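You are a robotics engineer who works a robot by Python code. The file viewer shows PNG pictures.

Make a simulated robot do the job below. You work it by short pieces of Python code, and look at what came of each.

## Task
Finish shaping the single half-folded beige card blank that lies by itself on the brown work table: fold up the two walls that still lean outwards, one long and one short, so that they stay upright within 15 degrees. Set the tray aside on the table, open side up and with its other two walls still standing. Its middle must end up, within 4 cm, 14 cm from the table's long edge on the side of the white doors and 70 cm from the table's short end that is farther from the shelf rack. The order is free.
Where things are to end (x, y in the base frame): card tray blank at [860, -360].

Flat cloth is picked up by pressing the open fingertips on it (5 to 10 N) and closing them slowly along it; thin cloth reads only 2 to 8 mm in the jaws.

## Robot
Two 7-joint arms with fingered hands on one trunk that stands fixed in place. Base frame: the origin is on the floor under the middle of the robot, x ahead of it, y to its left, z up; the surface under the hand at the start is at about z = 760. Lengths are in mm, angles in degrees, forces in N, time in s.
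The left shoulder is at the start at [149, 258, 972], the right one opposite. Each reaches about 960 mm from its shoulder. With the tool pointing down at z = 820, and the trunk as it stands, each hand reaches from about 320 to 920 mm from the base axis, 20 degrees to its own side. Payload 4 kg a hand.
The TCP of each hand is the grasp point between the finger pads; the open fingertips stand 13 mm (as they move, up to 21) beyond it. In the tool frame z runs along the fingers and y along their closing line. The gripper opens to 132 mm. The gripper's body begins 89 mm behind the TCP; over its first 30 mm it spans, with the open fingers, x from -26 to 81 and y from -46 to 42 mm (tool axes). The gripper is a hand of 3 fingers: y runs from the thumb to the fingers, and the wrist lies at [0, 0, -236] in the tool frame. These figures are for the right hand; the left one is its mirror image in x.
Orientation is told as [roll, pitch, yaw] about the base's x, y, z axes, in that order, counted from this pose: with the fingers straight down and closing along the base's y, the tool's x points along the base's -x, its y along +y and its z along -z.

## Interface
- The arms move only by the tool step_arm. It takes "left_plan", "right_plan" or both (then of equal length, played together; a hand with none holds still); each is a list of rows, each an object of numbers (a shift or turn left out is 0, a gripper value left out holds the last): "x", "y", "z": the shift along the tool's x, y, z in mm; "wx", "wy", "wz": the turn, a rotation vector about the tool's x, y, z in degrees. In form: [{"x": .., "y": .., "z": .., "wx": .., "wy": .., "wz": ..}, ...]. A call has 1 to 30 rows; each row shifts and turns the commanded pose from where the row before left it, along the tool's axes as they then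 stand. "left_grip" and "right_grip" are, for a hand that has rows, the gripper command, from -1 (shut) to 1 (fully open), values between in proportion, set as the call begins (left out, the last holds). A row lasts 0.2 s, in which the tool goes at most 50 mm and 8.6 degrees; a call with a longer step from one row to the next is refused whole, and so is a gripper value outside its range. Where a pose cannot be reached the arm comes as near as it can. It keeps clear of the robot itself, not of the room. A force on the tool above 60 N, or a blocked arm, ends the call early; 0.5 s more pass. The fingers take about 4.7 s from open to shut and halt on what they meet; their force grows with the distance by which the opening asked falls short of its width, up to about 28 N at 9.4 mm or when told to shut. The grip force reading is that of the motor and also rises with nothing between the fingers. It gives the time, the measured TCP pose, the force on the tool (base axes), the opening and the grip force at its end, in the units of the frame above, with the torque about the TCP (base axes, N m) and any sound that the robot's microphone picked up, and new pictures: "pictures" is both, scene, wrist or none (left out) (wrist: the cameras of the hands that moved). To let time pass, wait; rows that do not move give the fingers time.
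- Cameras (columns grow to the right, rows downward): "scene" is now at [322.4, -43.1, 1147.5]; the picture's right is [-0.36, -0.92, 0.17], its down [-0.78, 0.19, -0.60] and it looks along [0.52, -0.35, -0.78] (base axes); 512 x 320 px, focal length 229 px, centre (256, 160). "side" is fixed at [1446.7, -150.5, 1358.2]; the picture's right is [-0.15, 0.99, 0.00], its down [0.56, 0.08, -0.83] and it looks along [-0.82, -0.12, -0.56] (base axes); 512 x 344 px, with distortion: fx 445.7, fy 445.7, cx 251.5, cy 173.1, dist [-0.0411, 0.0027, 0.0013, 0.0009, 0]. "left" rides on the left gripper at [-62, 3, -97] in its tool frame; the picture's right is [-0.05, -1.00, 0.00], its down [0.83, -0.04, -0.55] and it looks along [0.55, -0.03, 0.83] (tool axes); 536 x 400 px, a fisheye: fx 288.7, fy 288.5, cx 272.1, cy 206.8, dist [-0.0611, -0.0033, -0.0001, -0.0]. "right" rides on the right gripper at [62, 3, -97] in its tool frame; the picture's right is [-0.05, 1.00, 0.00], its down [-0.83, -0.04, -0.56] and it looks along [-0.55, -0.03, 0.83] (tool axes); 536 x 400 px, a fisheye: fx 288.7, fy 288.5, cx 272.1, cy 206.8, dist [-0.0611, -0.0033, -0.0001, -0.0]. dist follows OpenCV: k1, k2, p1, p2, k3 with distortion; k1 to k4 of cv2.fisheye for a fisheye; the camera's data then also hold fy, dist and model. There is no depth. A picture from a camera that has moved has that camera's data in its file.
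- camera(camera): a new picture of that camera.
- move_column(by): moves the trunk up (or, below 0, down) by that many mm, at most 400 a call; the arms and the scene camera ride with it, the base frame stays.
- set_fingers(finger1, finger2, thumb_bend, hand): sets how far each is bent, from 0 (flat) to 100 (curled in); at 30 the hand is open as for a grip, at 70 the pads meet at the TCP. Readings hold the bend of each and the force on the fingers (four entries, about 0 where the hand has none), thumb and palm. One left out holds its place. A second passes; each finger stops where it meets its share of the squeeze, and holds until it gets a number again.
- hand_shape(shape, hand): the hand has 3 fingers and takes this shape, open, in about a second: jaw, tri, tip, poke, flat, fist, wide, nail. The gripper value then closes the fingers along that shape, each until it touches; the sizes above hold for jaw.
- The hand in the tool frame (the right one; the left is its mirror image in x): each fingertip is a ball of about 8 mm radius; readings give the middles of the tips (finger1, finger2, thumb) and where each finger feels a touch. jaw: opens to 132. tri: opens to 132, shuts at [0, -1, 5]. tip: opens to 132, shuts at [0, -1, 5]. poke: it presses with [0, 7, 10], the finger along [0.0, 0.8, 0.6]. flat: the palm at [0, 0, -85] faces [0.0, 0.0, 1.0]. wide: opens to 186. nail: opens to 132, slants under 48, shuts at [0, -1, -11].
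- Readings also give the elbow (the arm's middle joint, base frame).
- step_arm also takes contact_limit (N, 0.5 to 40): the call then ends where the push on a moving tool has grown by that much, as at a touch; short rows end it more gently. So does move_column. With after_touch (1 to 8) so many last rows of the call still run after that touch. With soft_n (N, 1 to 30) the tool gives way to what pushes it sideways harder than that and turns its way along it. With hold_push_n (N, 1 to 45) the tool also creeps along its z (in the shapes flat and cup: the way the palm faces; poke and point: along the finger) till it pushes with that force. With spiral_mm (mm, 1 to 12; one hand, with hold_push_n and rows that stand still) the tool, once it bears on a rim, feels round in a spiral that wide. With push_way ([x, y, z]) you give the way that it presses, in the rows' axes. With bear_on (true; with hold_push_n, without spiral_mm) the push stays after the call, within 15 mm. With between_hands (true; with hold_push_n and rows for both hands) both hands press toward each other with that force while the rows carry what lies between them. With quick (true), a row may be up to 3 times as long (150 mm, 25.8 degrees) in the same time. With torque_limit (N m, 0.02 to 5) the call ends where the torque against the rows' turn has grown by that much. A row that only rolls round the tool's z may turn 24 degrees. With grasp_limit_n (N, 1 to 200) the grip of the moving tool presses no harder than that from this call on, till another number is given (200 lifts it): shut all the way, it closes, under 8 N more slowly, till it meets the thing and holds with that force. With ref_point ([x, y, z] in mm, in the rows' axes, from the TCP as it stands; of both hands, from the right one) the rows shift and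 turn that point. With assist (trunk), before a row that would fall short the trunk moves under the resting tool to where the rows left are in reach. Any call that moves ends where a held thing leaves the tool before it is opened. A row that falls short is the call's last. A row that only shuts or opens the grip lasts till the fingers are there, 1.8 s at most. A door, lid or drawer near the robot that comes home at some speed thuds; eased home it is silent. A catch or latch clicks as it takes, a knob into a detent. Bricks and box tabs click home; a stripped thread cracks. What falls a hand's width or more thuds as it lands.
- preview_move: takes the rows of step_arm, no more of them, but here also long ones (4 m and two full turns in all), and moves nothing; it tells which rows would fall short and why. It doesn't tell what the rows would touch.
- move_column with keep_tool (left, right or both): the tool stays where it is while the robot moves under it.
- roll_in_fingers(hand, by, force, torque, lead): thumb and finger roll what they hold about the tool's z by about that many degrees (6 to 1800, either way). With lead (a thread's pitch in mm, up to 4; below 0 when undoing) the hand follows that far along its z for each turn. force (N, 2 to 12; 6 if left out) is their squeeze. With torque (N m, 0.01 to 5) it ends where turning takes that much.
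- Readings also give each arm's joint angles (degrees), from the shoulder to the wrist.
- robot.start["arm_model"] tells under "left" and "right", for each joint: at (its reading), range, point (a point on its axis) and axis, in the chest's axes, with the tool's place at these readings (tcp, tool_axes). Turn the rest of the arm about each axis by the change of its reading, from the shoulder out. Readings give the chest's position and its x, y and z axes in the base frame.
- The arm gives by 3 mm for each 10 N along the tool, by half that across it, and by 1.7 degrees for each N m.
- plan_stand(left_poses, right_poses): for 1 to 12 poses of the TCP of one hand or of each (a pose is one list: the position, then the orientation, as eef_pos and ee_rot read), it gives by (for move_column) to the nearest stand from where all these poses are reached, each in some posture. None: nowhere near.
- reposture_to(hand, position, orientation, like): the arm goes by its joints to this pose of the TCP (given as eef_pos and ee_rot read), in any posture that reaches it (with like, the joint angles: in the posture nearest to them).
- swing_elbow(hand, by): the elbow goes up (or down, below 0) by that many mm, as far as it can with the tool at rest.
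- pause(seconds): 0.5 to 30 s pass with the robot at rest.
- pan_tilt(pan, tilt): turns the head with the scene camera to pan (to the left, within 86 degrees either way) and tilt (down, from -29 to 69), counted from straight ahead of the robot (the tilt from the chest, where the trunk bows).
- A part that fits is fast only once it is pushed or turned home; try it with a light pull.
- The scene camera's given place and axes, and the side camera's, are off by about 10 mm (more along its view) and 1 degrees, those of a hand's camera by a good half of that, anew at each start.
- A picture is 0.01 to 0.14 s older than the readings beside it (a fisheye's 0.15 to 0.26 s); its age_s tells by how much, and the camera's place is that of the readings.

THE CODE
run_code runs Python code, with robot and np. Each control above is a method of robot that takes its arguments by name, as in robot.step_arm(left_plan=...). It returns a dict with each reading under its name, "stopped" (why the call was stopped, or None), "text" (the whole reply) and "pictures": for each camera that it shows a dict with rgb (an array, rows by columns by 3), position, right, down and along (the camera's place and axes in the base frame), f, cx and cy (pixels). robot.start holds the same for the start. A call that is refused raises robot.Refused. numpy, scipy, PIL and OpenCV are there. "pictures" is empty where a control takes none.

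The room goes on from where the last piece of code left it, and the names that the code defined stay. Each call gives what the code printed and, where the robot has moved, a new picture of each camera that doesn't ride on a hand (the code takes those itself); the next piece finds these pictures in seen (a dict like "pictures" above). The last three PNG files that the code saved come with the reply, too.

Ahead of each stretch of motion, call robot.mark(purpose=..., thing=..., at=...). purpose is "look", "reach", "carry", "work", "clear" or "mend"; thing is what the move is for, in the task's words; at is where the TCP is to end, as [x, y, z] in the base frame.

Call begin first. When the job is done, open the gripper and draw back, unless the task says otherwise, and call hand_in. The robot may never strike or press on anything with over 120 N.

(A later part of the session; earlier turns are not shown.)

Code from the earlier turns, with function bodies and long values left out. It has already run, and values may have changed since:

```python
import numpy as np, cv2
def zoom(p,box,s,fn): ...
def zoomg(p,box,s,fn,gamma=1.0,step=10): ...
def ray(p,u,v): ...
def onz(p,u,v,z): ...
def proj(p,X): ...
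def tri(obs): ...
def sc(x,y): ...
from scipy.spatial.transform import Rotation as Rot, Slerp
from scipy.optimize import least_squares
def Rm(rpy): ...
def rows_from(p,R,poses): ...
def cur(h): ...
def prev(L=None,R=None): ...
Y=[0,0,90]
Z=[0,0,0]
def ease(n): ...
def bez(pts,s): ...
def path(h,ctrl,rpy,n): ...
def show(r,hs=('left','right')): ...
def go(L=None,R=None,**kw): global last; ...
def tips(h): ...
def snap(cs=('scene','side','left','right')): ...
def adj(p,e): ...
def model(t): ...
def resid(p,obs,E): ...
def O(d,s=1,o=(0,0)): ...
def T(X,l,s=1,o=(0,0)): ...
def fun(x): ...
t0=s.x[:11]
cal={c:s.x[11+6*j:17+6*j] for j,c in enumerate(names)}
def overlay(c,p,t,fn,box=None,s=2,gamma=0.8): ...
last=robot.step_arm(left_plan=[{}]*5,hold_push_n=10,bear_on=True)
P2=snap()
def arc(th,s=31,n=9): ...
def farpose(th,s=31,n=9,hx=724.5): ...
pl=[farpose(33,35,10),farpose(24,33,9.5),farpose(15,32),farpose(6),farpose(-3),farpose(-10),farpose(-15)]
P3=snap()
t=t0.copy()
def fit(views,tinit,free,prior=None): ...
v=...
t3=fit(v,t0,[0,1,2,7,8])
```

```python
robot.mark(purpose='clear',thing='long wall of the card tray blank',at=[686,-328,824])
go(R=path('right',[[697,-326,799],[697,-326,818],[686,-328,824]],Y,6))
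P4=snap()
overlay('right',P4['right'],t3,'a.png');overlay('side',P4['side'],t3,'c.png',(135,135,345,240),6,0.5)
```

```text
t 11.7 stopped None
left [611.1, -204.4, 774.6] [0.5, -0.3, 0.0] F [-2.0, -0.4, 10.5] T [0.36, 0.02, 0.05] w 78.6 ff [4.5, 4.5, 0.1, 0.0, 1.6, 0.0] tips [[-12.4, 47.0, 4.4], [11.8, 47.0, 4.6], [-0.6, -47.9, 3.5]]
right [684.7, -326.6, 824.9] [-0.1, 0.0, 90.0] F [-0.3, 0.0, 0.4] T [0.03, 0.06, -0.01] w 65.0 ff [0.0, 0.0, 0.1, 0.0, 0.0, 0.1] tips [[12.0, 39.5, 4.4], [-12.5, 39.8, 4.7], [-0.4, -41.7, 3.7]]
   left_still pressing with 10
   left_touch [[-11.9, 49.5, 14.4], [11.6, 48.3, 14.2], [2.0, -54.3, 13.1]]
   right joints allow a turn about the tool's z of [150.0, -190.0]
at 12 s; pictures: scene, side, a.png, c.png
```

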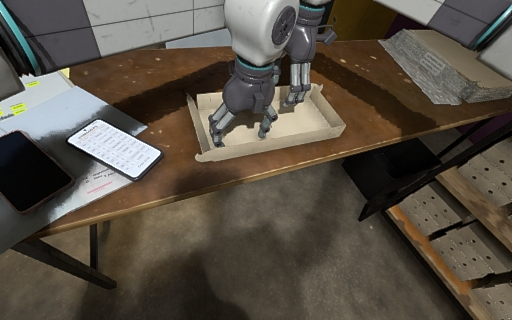

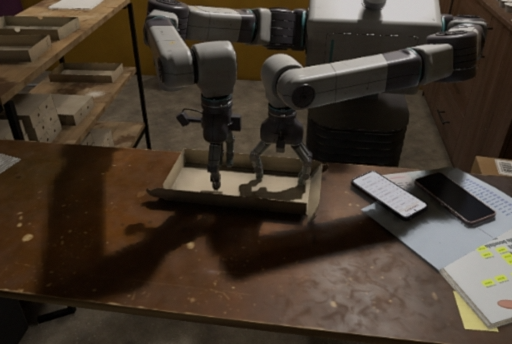

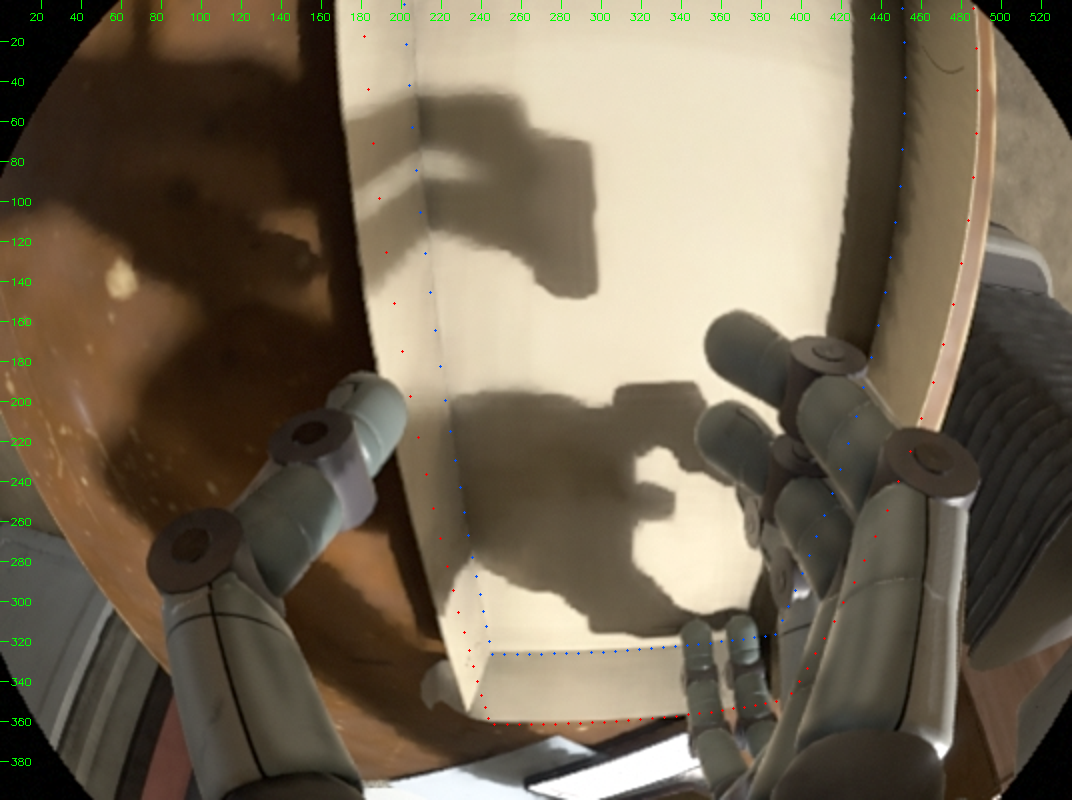

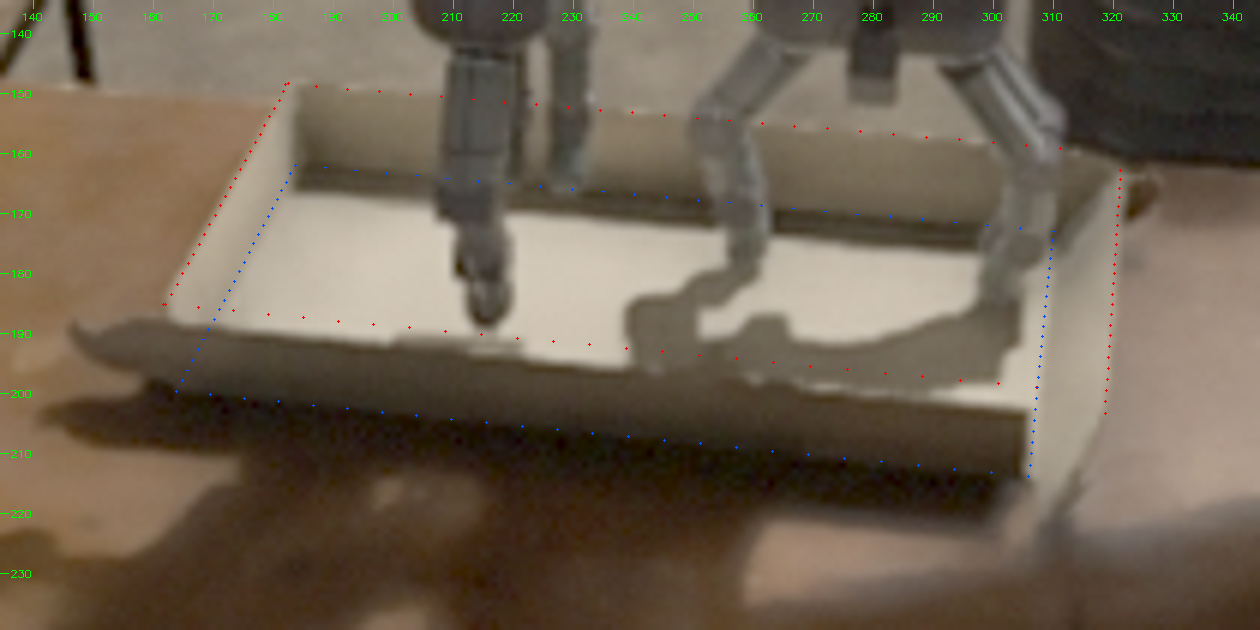

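```python
v=[('right',P4['right'],O(dict(ft=[(335,3),(343,130),(365,300),(412,500),(443,640)],ft1=[(467,712)],fh=[(412,20),(418,130),(430,230),(452,395),(472,555)],fh1=[(489,651)],lh=[(600,649),(675,644)],nt=[(977,30),(974,180),(955,300),(925,420)],nh=[(905,30),(897,220),(875,345)]),2)),
('side',P4['side'],O(dict(ft1=[(1026,411)],ft=[(180,322),(380,343),(590,367)],fh1=[(1030,478)]),6,(135,135)))]
t4=fit(v,t3,[0,1,2,7,8])
t4=fit(v[:1],t3,[0,1,2,7,8])
overlay('right',P4['right'],t4,'a.png');overlay('scene',P4['scene'],t4,'b.png',(170,65,360,180),6)
```

```text
fit [ 645.  -293.7   -1.6   74.8  152.5   38.7  760.8   -2.    12.9   37.5
   -1.1] sd [0.3 0.9 0.1 0.9 0.7] rms 0.9729078225431925
fit [ 644.9 -294.4   -1.6   74.8  152.5   38.7  760.8   -2.    12.7   37.5
   -1.1] sd [0.3 1.1 0.1 0.9 0.7] rms 0.9818044431027415
at 12 s; pictures: a.png, b.png
```

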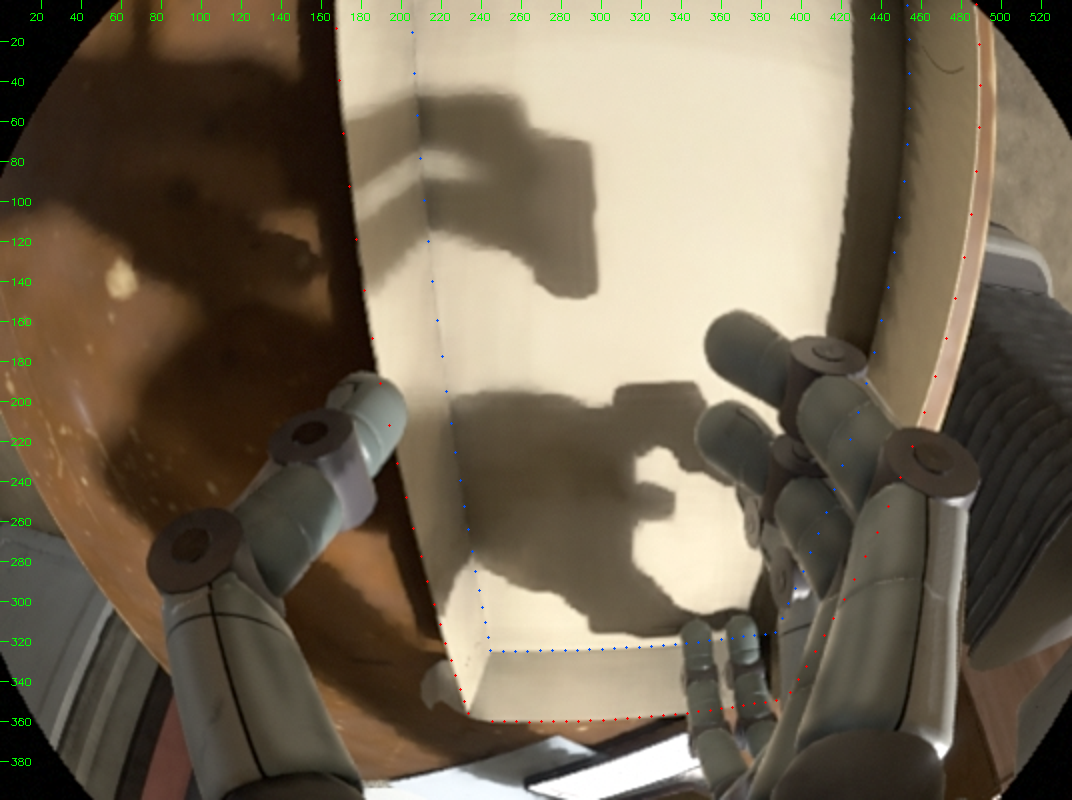

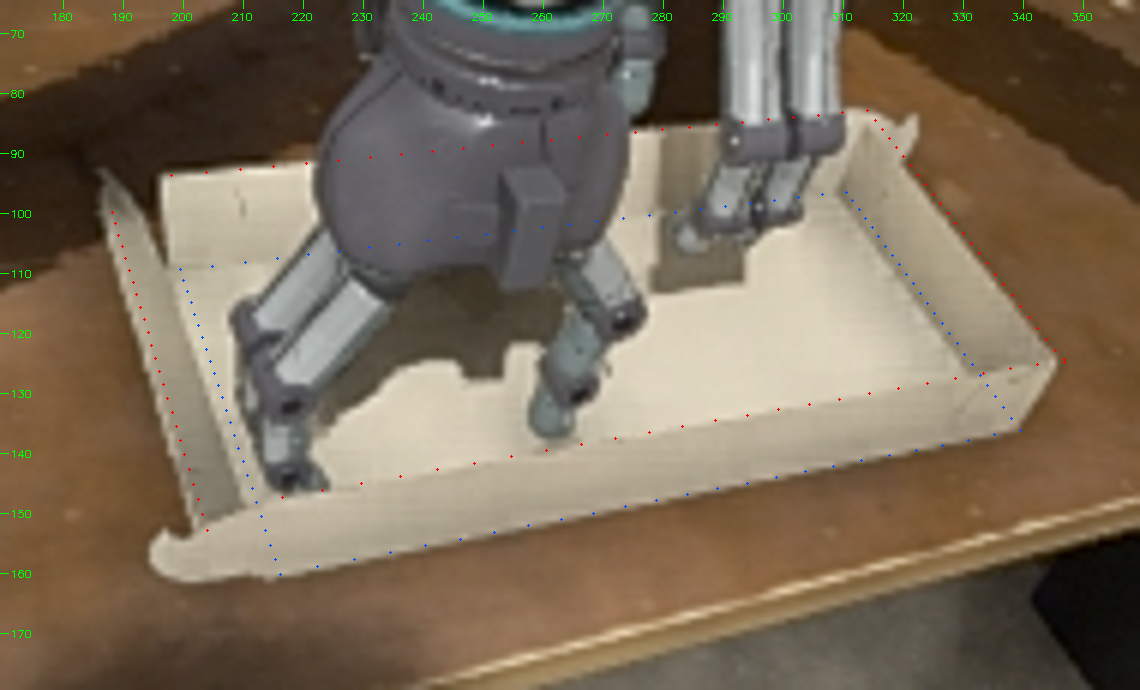

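```python
robot.mark(purpose='work',thing='card tray blank (hold its floor down)',at=[611,-205,774])
last=robot.step_arm(left_plan=[{'wx':-0.5}]*3+[{}],hold_push_n=18,bear_on=True);show(last,['left'])
pl=path('right',[[696,-323,820],[697,-321,800],[690,-320,795]],Y,5)
pl+=[(np.array(p,float),Rm(Y)) for p in [(686,-320,795.5),(683,-320,796),(680.5,-320,796.5),(678,-320,797),(675.5,-320,797),(673,-320,797)]]
robot.mark(purpose='work',thing='long wall of the card tray blank',at=[673,-320,797])
go(R=pl,contact_limit=7)
print(tips('right'))
P5=snap()
t=t4.copy();t[8]=0
overlay('right',P5['right'],t,'a.png');overlay('scene',P5['scene'],t,'b.png',(170,65,360,180),6);overlay('side',P5['side'],t,'c.png',(135,135,345,240),6,0.5)
```

```text
t 12.8 stopped None
left [611.2, -204.7, 774.3] [1.0, 0.1, 0.0] F [-2.2, 1.8, 19.7] T [-0.07, 0.05, -0.01] w 78.6 ff [1.8, 7.7, 0.0, 0.0, 10.1, 0.0] tips [[-12.4, 47.0, 4.4], [11.8, 47.0, 4.6], [-0.6, -47.9, 3.5]]
   left_still pressing with 18
   left_touch [[-11.5, 49.2, 14.7], [10.8, 48.8, 13.8], [-0.4, -54.2, 13.0]]
   left joints allow a turn about the tool's z of [140.0, -200.0]
t 16.1 stopped stopped in row 11 (right hand): the force on the tool changed by as much as was asked; the commanded pose now lies on the row's line, as far along as the tool got
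left [610.3, -205.4, 774.5] [1.0, -0.1, -0.5] F [-3.1, 2.1, 18.6] T [-0.33, 0.09, -0.25] w 78.1 ff [2.9, 3.3, 0.1, 0.1, 12.5, 0.0] tips [[-12.4, 45.7, 5.4], [11.8, 47.0, 4.6], [-0.6, -47.9, 3.5]]
right [679.9, -321.7, 795.8] [-0.2, 0.2, 89.9] F [6.5, -1.8, -0.8] T [-0.02, 0.04, -0.12] w 67.1 ff [0.1, 0.0, 0.0, 0.0, 7.3, 0.0] tips [[12.0, 39.5, 4.4], [-12.5, 39.8, 4.7], [0.2, -44.5, 4.3]]
   left_still pressing with 18
   left_touch [[-11.1, 48.1, 14.1], [12.6, 48.0, 14.3], [1.4, -54.4, 13.3]]
   right_touch [None, None, [-0.5, -37.1, 4.0]]
   right joints allow a turn about the tool's z of [140.0, -200.0]
   heard thud
   stopped in row 11 (right hand) the force on the tool changed by as much as was asked; the commanded pose now lies on the row's line, as far along as the tool got
[[ 640.4 -333.6  791.3]
 [ 640.1 -309.1  790.9]
 [ 724.4 -322.   791.7]]
at 16 s; pictures: scene, side, a.png, b.png, c.png
```

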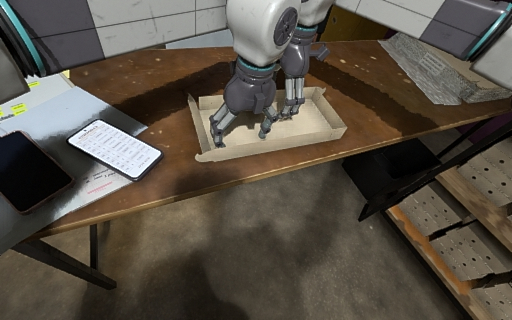

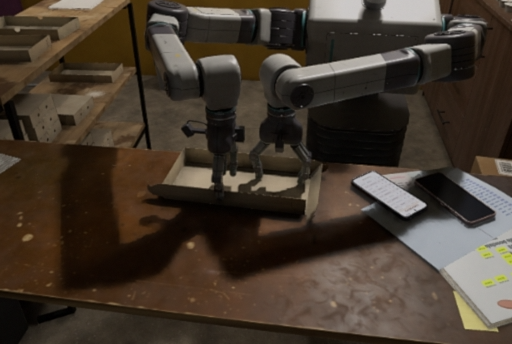

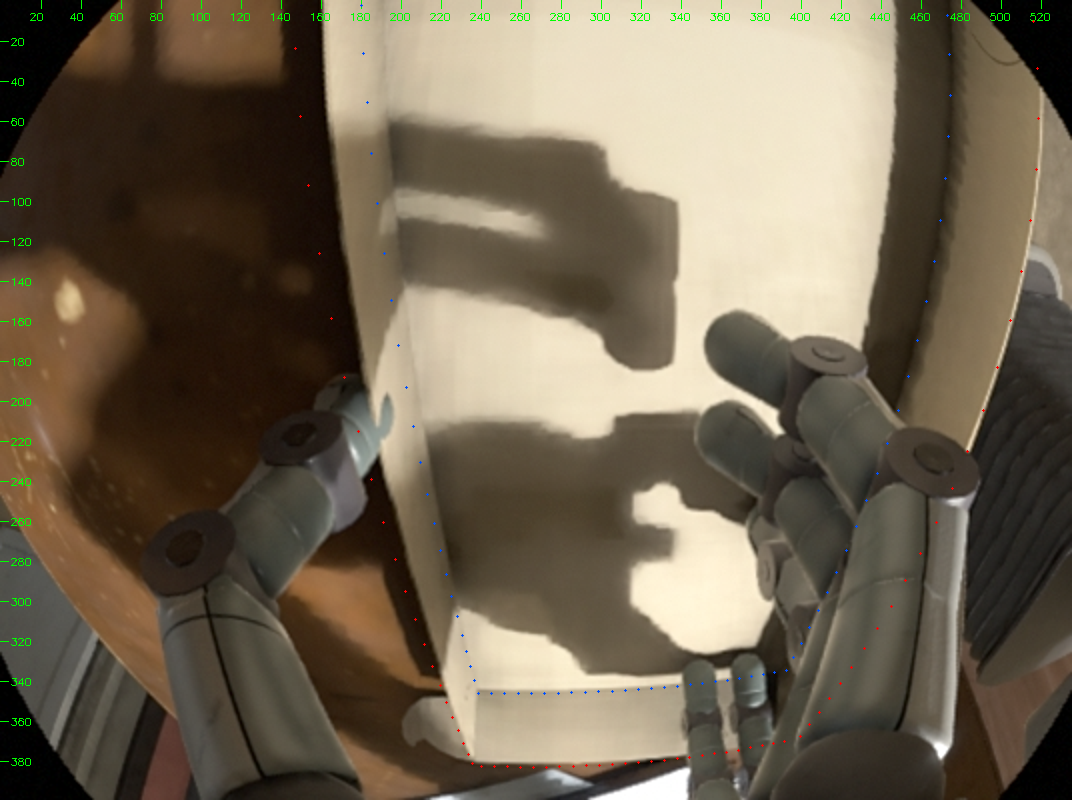

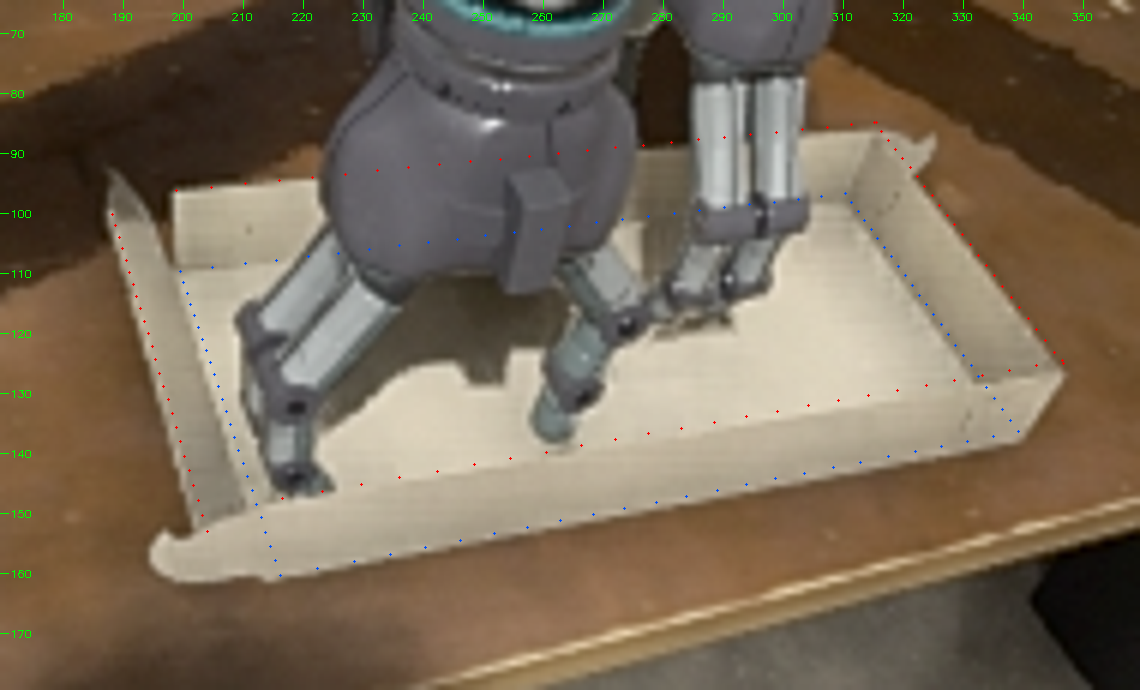

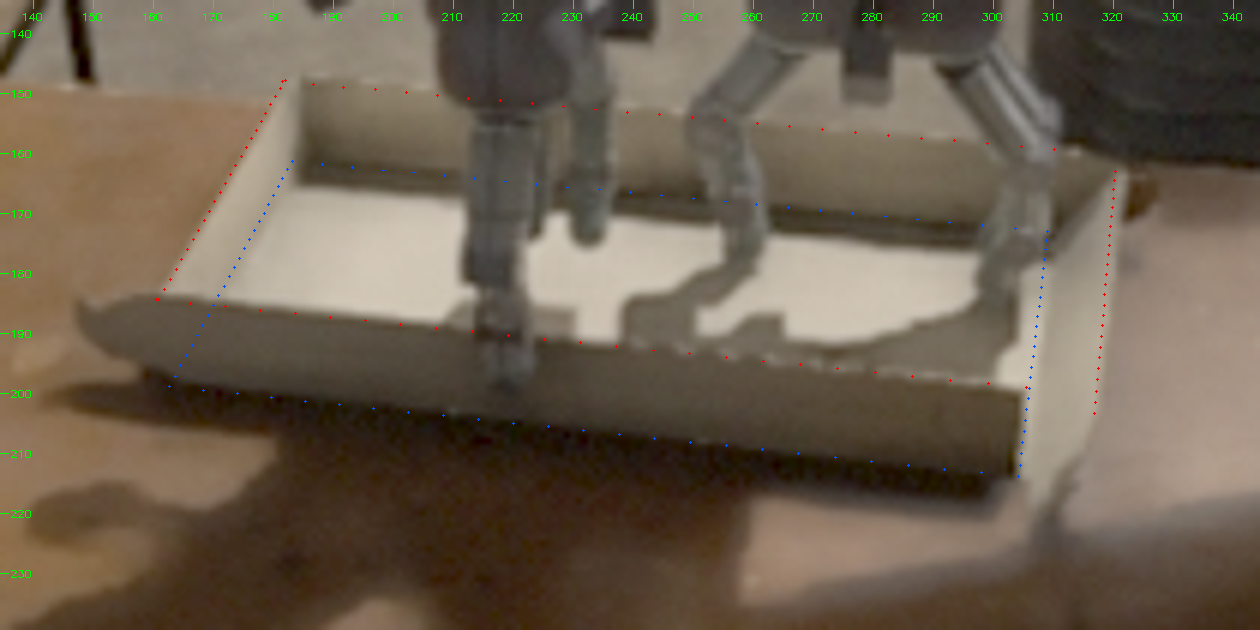

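```python
last=robot.pause(seconds=4);show(last)
P6=snap()
robot.mark(purpose='clear',thing='long wall of the card tray blank',at=[696,-322,796])
go(R=path('right',[[696,-321.7,796]],Y,8))
print(tips('right'))
P7=snap()
t=t4.copy();t[8]=0
overlay('right',P6['right'],t,'a.png');overlay('right',P7['right'],t,'b.png');overlay('side',P7['side'],t,'c.png',(135,135,345,240),6,0.5)
```

```text
t 20.1 stopped None
left [609.1, -205.9, 774.7] [0.7, 0.0, -0.5] F [-4.3, 1.7, 19.9] T [-0.3, 0.06, -0.28] w 79.2 ff [2.8, 3.7, 0.0, 0.0, 13.1, 0.0] tips [[-12.0, 47.6, 5.8], [11.4, 46.5, 5.5], [-0.4, -47.8, 4.9]]
right [680.2, -321.9, 795.9] [-0.3, 0.1, 89.6] F [8.8, -3.4, -2.0] T [-0.02, 0.0, -0.11] w 65.0 ff [0.0, 0.1, 0.1, 0.1, 8.5, 0.1] tips [[12.0, 39.5, 4.4], [-12.5, 39.8, 4.7], [0.3, -41.7, 3.7]]
   left_mean force [-3.49, 1.33, 18.68]
   left_still pressing with 18
   left_touch [[-11.4, 49.4, 14.7], [11.0, 47.8, 15.1], [0.2, -53.8, 12.6]]
   right_mean force [8.28, -3.07, -1.36]
   right_touch [None, None, [-0.1, -34.5, 4.3]]
t 22.6 stopped None
left [609.5, -206.3, 774.3] [0.7, 0.0, -0.3] F [-3.3, -0.8, 19.0] T [-0.18, 0.15, -0.19] w 77.5 ff [0.6, 7.3, 0.0, 0.1, 10.9, 0.0] tips [[-12.0, 46.6, 4.3], [12.0, 46.8, 4.9], [0.3, -47.1, 4.7]]
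right [693.0, -320.5, 796.0] [0.3, 0.1, 90.5] F [0.2, 0.9, -0.1] T [-0.01, 0.0, 0.01] w 65.5 ff [0.0, 0.1, 0.0, 0.1, 0.0, 0.0] tips [[12.0, 39.5, 4.4], [-12.5, 39.8, 4.7], [0.3, -41.7, 3.7]]
   left_still pressing with 18
   left_touch [[-12.0, 48.5, 14.1], [11.2, 48.1, 14.1], [0.8, -52.8, 13.8]]
   right joints allow a turn about the tool's z of [150.0, -190.0]
[[ 653.6 -332.9  791.8]
 [ 653.1 -308.4  791.5]
 [ 734.7 -320.4  792.1]]
at 23 s; pictures: scene, side, a.png, b.png, c.png
```

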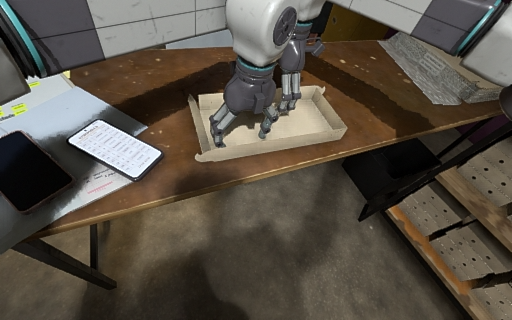

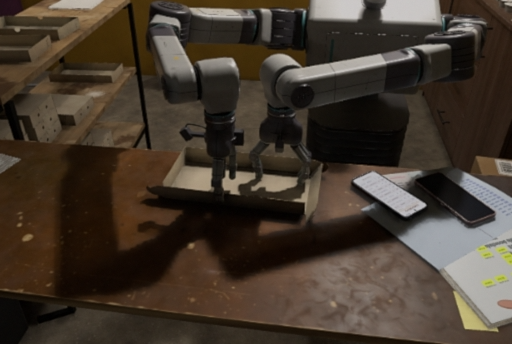

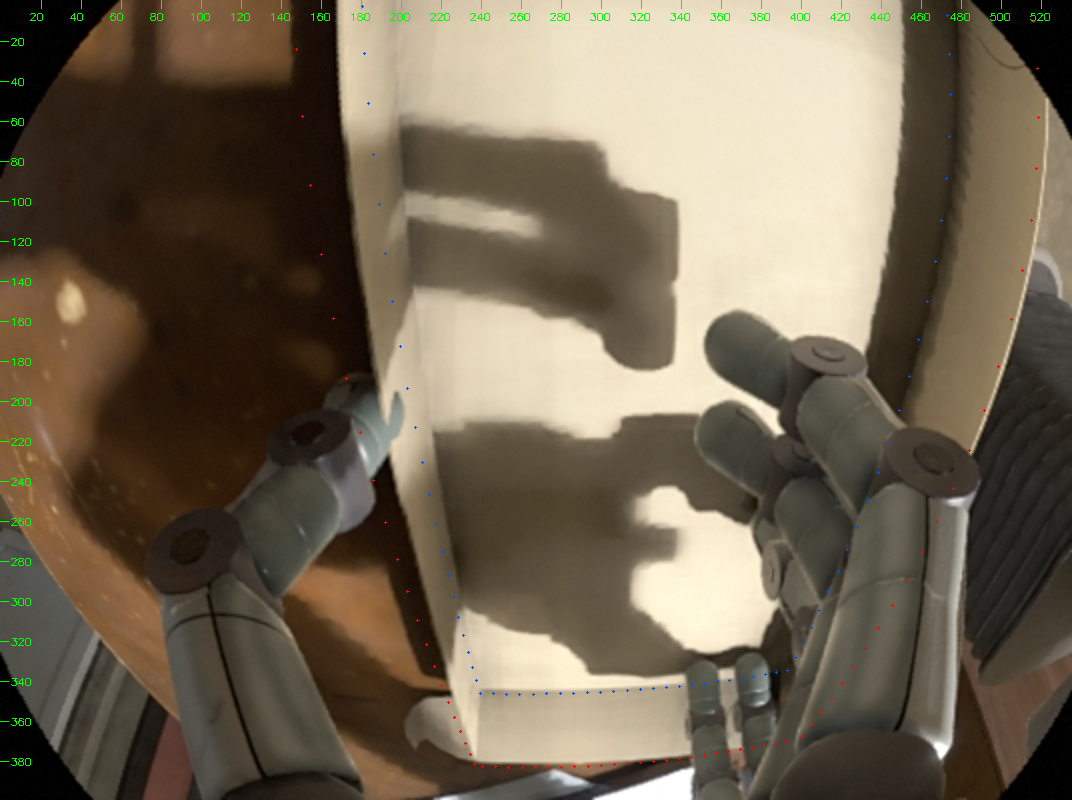

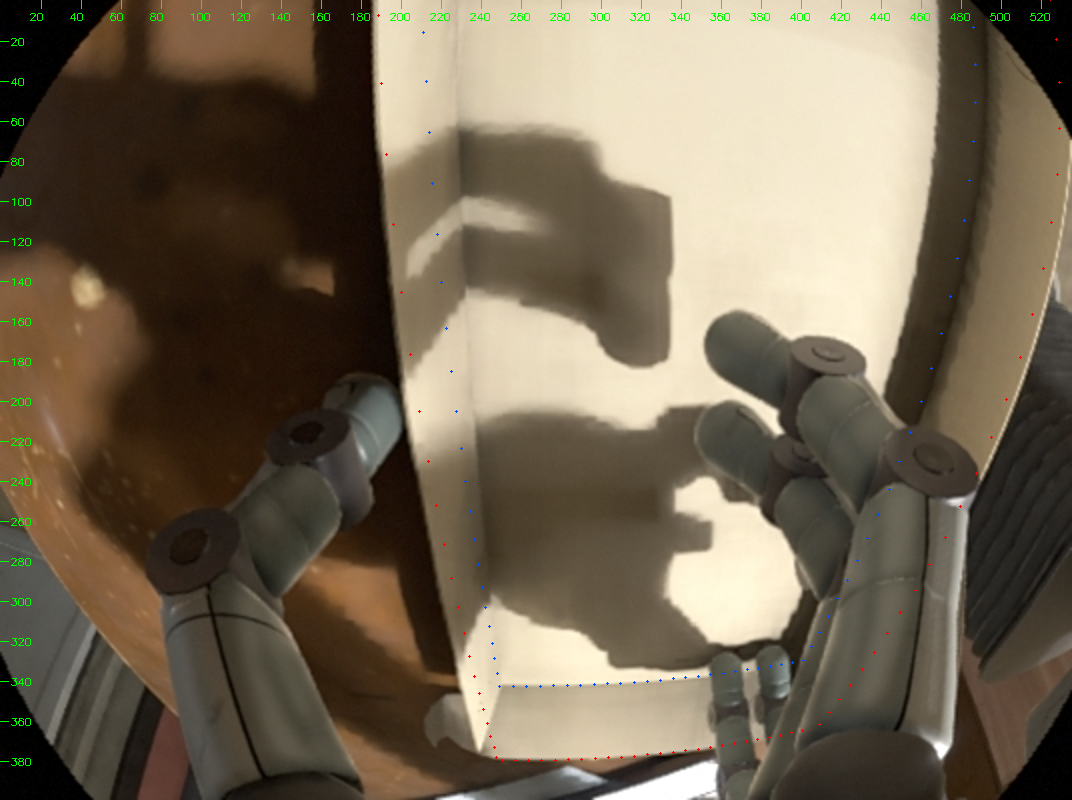

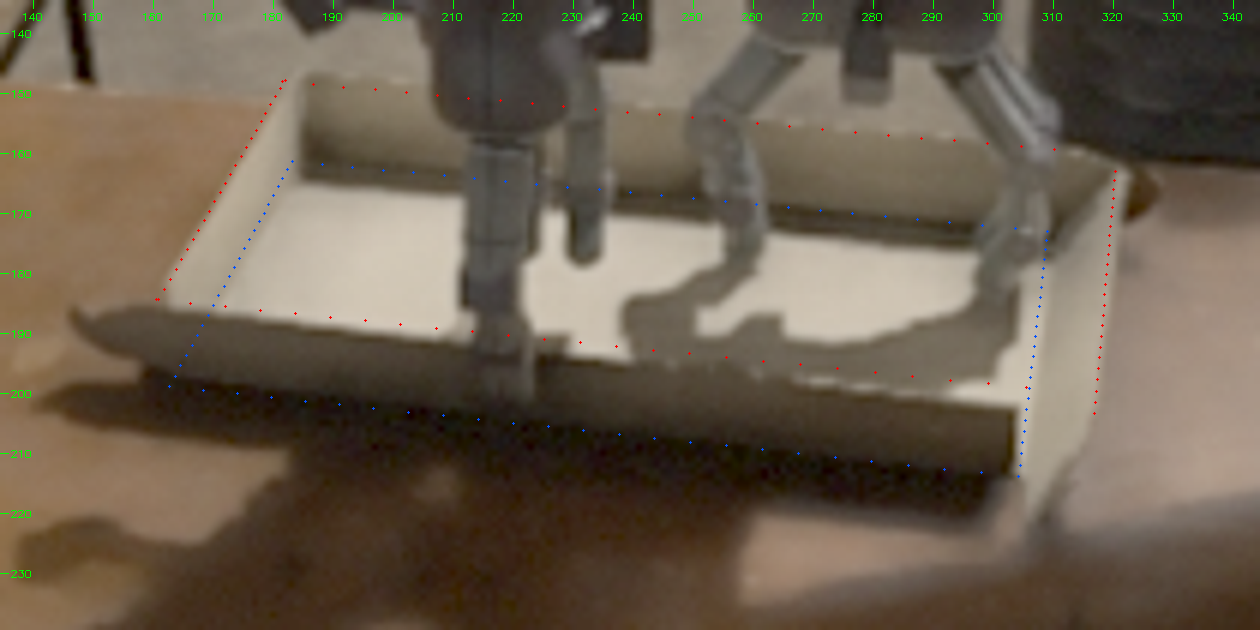

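```python
v=[('right',P6['right'],O(dict(ft=[(336,3),(346,150),(364,290),(410,520),(450,680)],ft1=[(476,758)],fh=[(396,20),(402,135),(415,285),(440,480),(462,605)],fh1=[(480,689)],lh=[(600,688),(680,683)],nt=[(1044,110),(1036,230),(1005,360)],nh=[(958,30),(950,200),(924,345)]),2))]
t6=fit(v,t3,[0,1,2,7,8])
v=[('right',P7['right'],O(dict(ft=[(371,3),(378,150),(390,300),(422,520),(455,675)],ft1=[(481,753)],fh=[(456,20),(461,135),(467,285),(480,480),(490,596)],fh1=[(501,683)],lh=[(600,682),(700,677)],nt=[(1069,160),(1050,300),(990,462)],nh=[(986,50),(975,200),(943,345)]),2))]
t7=fit(v,t3,[0,1,2,7,8])
def avg(c,n=12):
    ps=[robot.camera(camera=c)['pictures'][c] for _ in range(n)]
    q=dict(ps[-1]);q['rgb']=np.mean([p['rgb'] for p in ps],0).round().astype(np.uint8);return q
A={c:avg(c) for c in ['scene','side','right']}
zoomg(A['scene'],(285,70,360,145),13,'a.png',0.9,5)
zoomg(A['scene'],(175,80,250,170),11,'b.png',0.9,5)
zoomg(A['right'],(195,310,295,400),11,'c.png',1.2,5)
```

```text
fit [ 639.9 -297.6   -3.    74.8  152.5   38.7  760.8   -7.5   -0.8   37.5
   -1.1] sd [0.3 1.2 0.1 0.9 0.6] rms 1.549483298557584
fit [ 640.  -294.4   -3.    74.8  152.5   38.7  760.8   -2.4   13.    37.5
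   -1.1] sd [0.3 1.2 0.2 1.2 0.6] rms 1.1923837349814077
at 23 s; pictures: a.png, b.png, c.png
```

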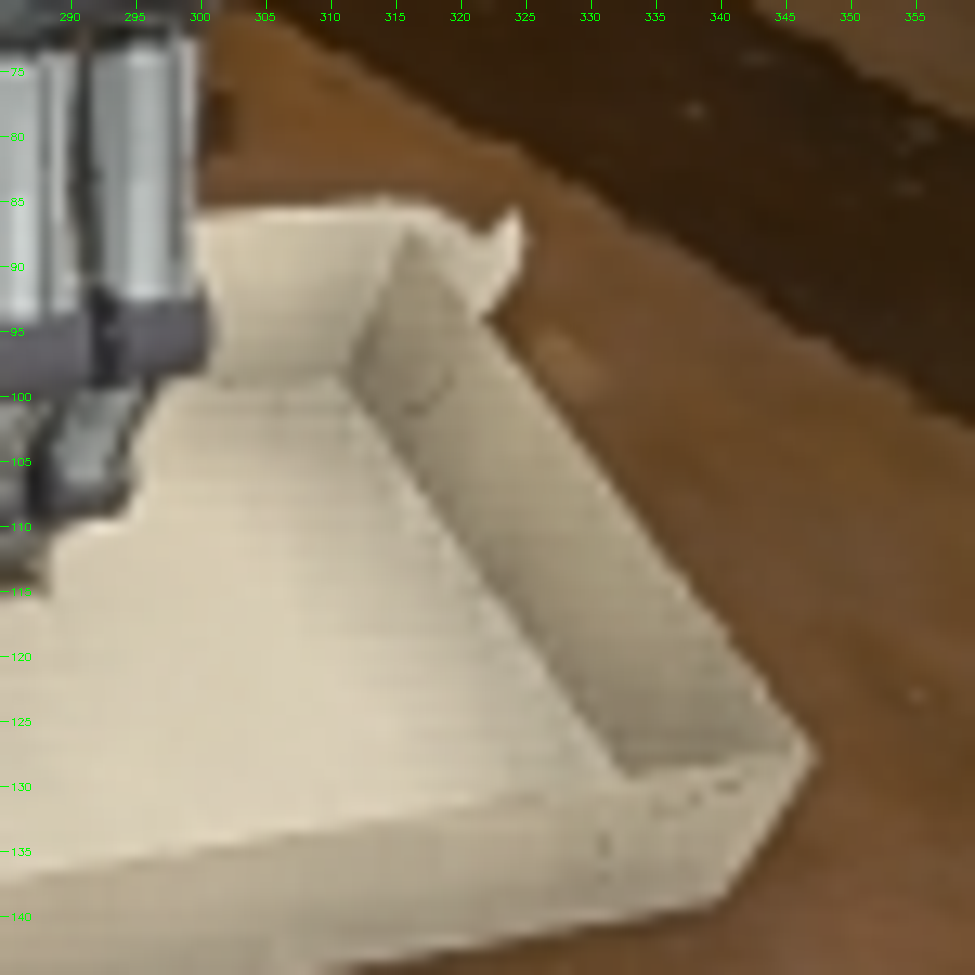

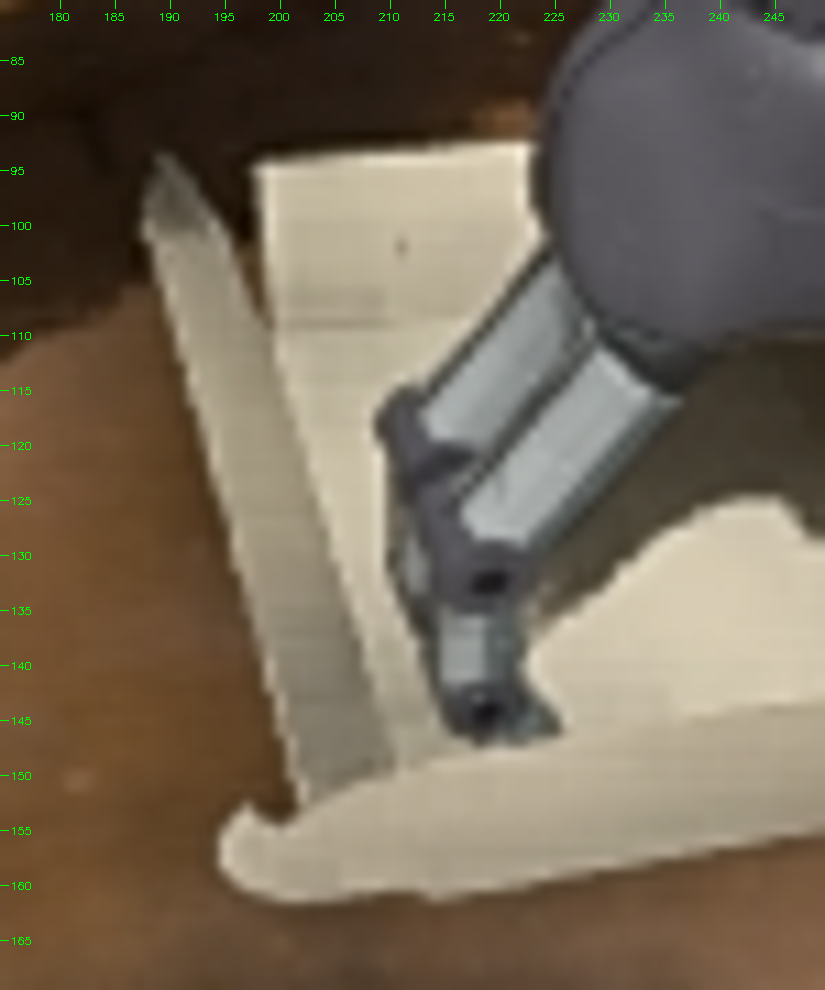

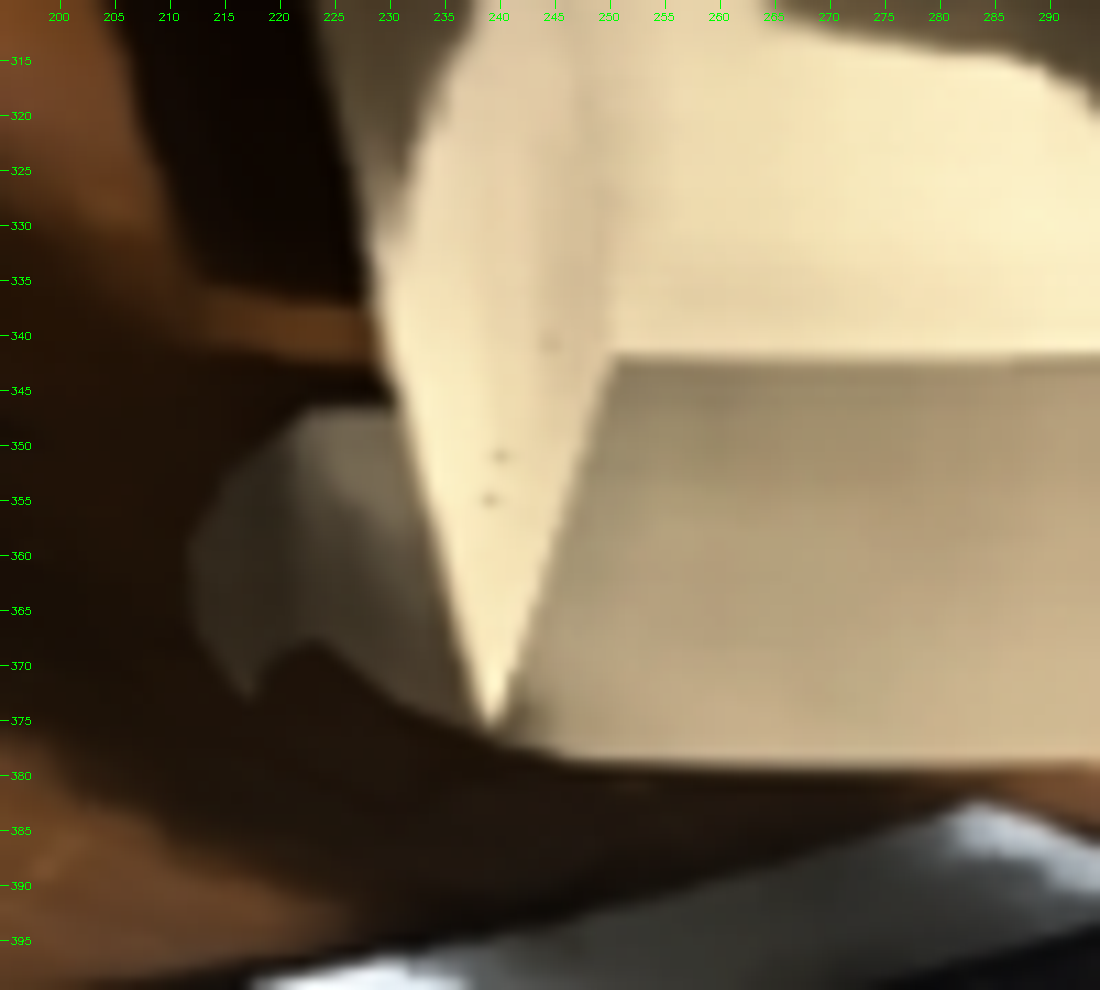

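```python
v+=[('scene',A['scene'],O(dict(nt0=[(815,757)],nh0=[(722,903)],fh0=[(338,375)],rt1=[(410,232)],nh=[(330,968)],nt=[(10,870)]),13,(285,70))+O(dict(ft1=[(253,163)],fh1=[(272,328)],lh=[(398,765)],lt=[(300,805),(150,255)],nh=[(450,897),(820,830)],nt=[(600,728),(820,700)]),11,(175,80))),
('side',P7['side'],O(dict(nt0=[(304,72)],ft1=[(1017,409)],ft=[(180,307),(400,334),(590,357)],fh1=[(1020,476)],lt=[(1127,200),(1100,390)]),6,(135,135)))]
t7=fit(v,t3,[0,1,2,7,8,9,10])
def tb(t,x,y,z=0): return np.array([t[0],t[1],t[6]])+Rot.from_euler('z',t[2],degrees=True).apply([x,y,z])
yawT=float(t7[2]);ZL=[0,0,yawT];YR=[0,0,90+yawT]
def lp(o,z): return tb(t7,0,152.5+o-46.6,z+4.7)
hold=tb(t7,-7,-25,18.5)
pL=path('left',[[610,-205,822],lp(25,62),lp(43,60),lp(37,23)],ZL,11)
pR=path('right',[[697,-320,832],[665,-320,840],[hold[0],hold[1],825],hold],YR,11)
E=model(t7)
def dseg(X,A,B):
    s=np.clip((X-A)@(B-A)/((B-A)@(B-A)),0,1);return np.linalg.norm(X-A-s*(B-A))
for h,pp in (('left',pL),('right',pR)):
    for p,R in pp:
        tp=p+np.array(last[h+'_fingertips'])@R.T
        print(h,p,round(min(dseg(X,*E[k]) for X in tp for k in ('nt','ft','lt'))-8,1))
fin=np.array([860-7,-360-25,774])
print(robot.preview_move(left_plan=rows_from(*cur('left'),pL+[(lp(5,31),Rm(ZL)),(np.array([600,-50,900.]),Rm(Z))]),right_plan=rows_from(*cur('right'),pR+[pR[-1],(fin,Rm(Y))]))['text'])
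```

```text
fit [ 640.2 -292.6   -3.1   74.8  152.5   38.7  760.8   -2.3   13.1   39.9
   -4.8] sd [0.3 0.8 0.1 1.1 0.6 2.6 4.5] rms 0.9113595753225674
left [ 610.  -205.5  782.7] 24.3
left [ 612.4 -202.5  793.8] 20.7
left [ 617.4 -196.2  804.8] 23.6
left [ 624.4 -186.7  813.5] 23.8
left [ 632.2 -175.7  818.7] 19.7
left [ 639. -165.  820.] 17.1
left [ 643.9 -156.5  817.4] 14.8
left [ 646.6 -151.2  811.5] 11.5
left [ 647.6 -149.1  803.5] 7.4
left [ 647.8 -149.1  795. ] 5.1
left [ 647.8 -149.9  788.5] 5.8
right [ 693.3 -320.4  802.4] 4.5
right [ 692.  -320.3  810.9] 6.1
right [ 687.9 -320.1  819.3] 10.3
right [ 680.4 -319.8  825.5] 15.1
right [ 670.1 -319.4  828.1] 19.8
right [ 658.6 -318.9  826.2] 24.6
right [ 647.9 -318.3  820. ] 29.3
right [ 639.6 -317.7  810.3] 26.7
right [ 634.5 -317.4  798.7] 21.6
right [ 632.3 -317.2  787.5] 23.6
right [ 631.8 -317.1  779.3] 28.3
every row is in reach
left fingertips at the last pose, as now bent (base frame): [[611.0, -3.0, 889.0], [587.0, -3.0, 889.0], [600.0, -98.0, 889.0]]
right fingertips at the last pose, as now bent (base frame): [[814.0, -396.0, 769.0], [814.0, -372.0, 769.0], [896.0, -384.0, 770.0]]
at 23 s; pictures: scene, side
```

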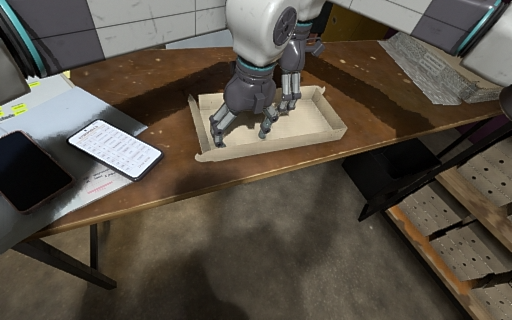

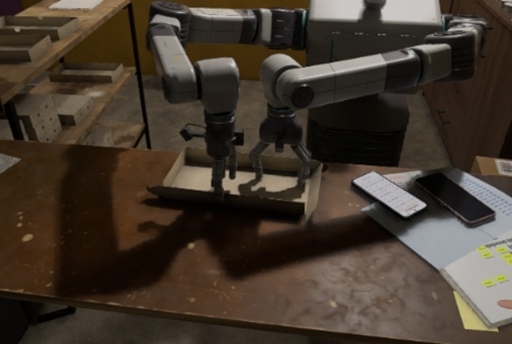

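```python
robot.mark(purpose='reach',thing='short wall of the card tray blank',at=[float(v) for v in pL[-1][0]])
last=robot.step_arm(left_plan=rows_from([611,-206,771],Rm([1.1,0,0]),pL),right_plan=rows_from(*cur('right'),pR));show(last)
robot.mark(purpose='work',thing='card tray blank (hold its floor down)',at=[632,-317,774])
last=robot.step_arm(right_plan=[{}]*5,hold_push_n=12,bear_on=True);show(last)
print(tips('left'),tips('right'))
P8=snap()
overlay('left',P8['left'],t7,'a.png');overlay('right',P8['right'],t7,'b.png');overlay('side',P8['side'],t7,'c.png',(135,135,345,240),6,0.5)
```

```text
t 25.3 stopped None
left [648.2, -148.5, 783.3] [0.3, 0.0, -2.9] F [0.6, 0.0, -0.4] T [0.02, 0.0, 0.02] w 78.2 ff [0.0, 0.0, 0.1, 0.0, 0.1, 0.0] tips [[-12.0, 46.6, 4.3], [11.9, 47.0, 5.4], [0.3, -47.1, 4.7]]
right [634.0, -316.2, 779.5] [0.0, -0.2, 87.0] F [0.1, -0.2, -0.1] T [0.01, 0.0, -0.06] w 65.5 ff [0.0, 0.0, 0.1, 0.0, 0.1, 0.1] tips [[12.0, 39.5, 4.4], [-12.5, 39.8, 4.7], [0.3, -41.7, 3.7]]
   left joints allow a turn about the tool's z of [130.0, -210.0]
   right joints allow a turn about the tool's z of [140.0, -200.0]
t 26.8 stopped None
left [647.8, -148.2, 783.2] [0.4, 0.1, -2.9] F [-0.2, -0.4, 1.0] T [0.0, 0.04, 0.03] w 78.2 ff [0.0, 0.0, 0.1, 0.1, 0.0, 0.1] tips [[-12.0, 46.6, 4.3], [11.9, 47.0, 5.4], [0.3, -47.1, 4.7]]
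right [634.5, -316.8, 775.0] [0.4, -0.2, 86.9] F [-0.5, -0.7, 13.0] T [-0.06, 0.15, 0.01] w 65.2 ff [5.0, 3.7, 0.1, 0.0, 4.3, 0.1] tips [[12.1, 40.7, 5.2], [-12.3, 40.5, 5.1], [0.3, -41.7, 3.7]]
   left_mean force [0.11, 0.04, -0.13]
   right_mean force [0.18, -0.76, 9.75]
   right_still pressing with 12
   right_touch [[13.3, 41.8, 13.2], [-10.7, 42.1, 14.0], [1.2, -47.0, 14.1]]
   right joints allow a turn about the tool's z of [140.0, -200.0]
[[ 662.1 -102.2  779.2]
 [ 638.3 -100.6  778.1]
 [ 645.1 -195.2  778.2]] [[ 593.2 -326.7  770. ]
 [ 594.7 -302.3  770.2]
 [ 676.1 -319.3  771. ]]
at 27 s; pictures: scene, side, a.png, b.png, c.png
```

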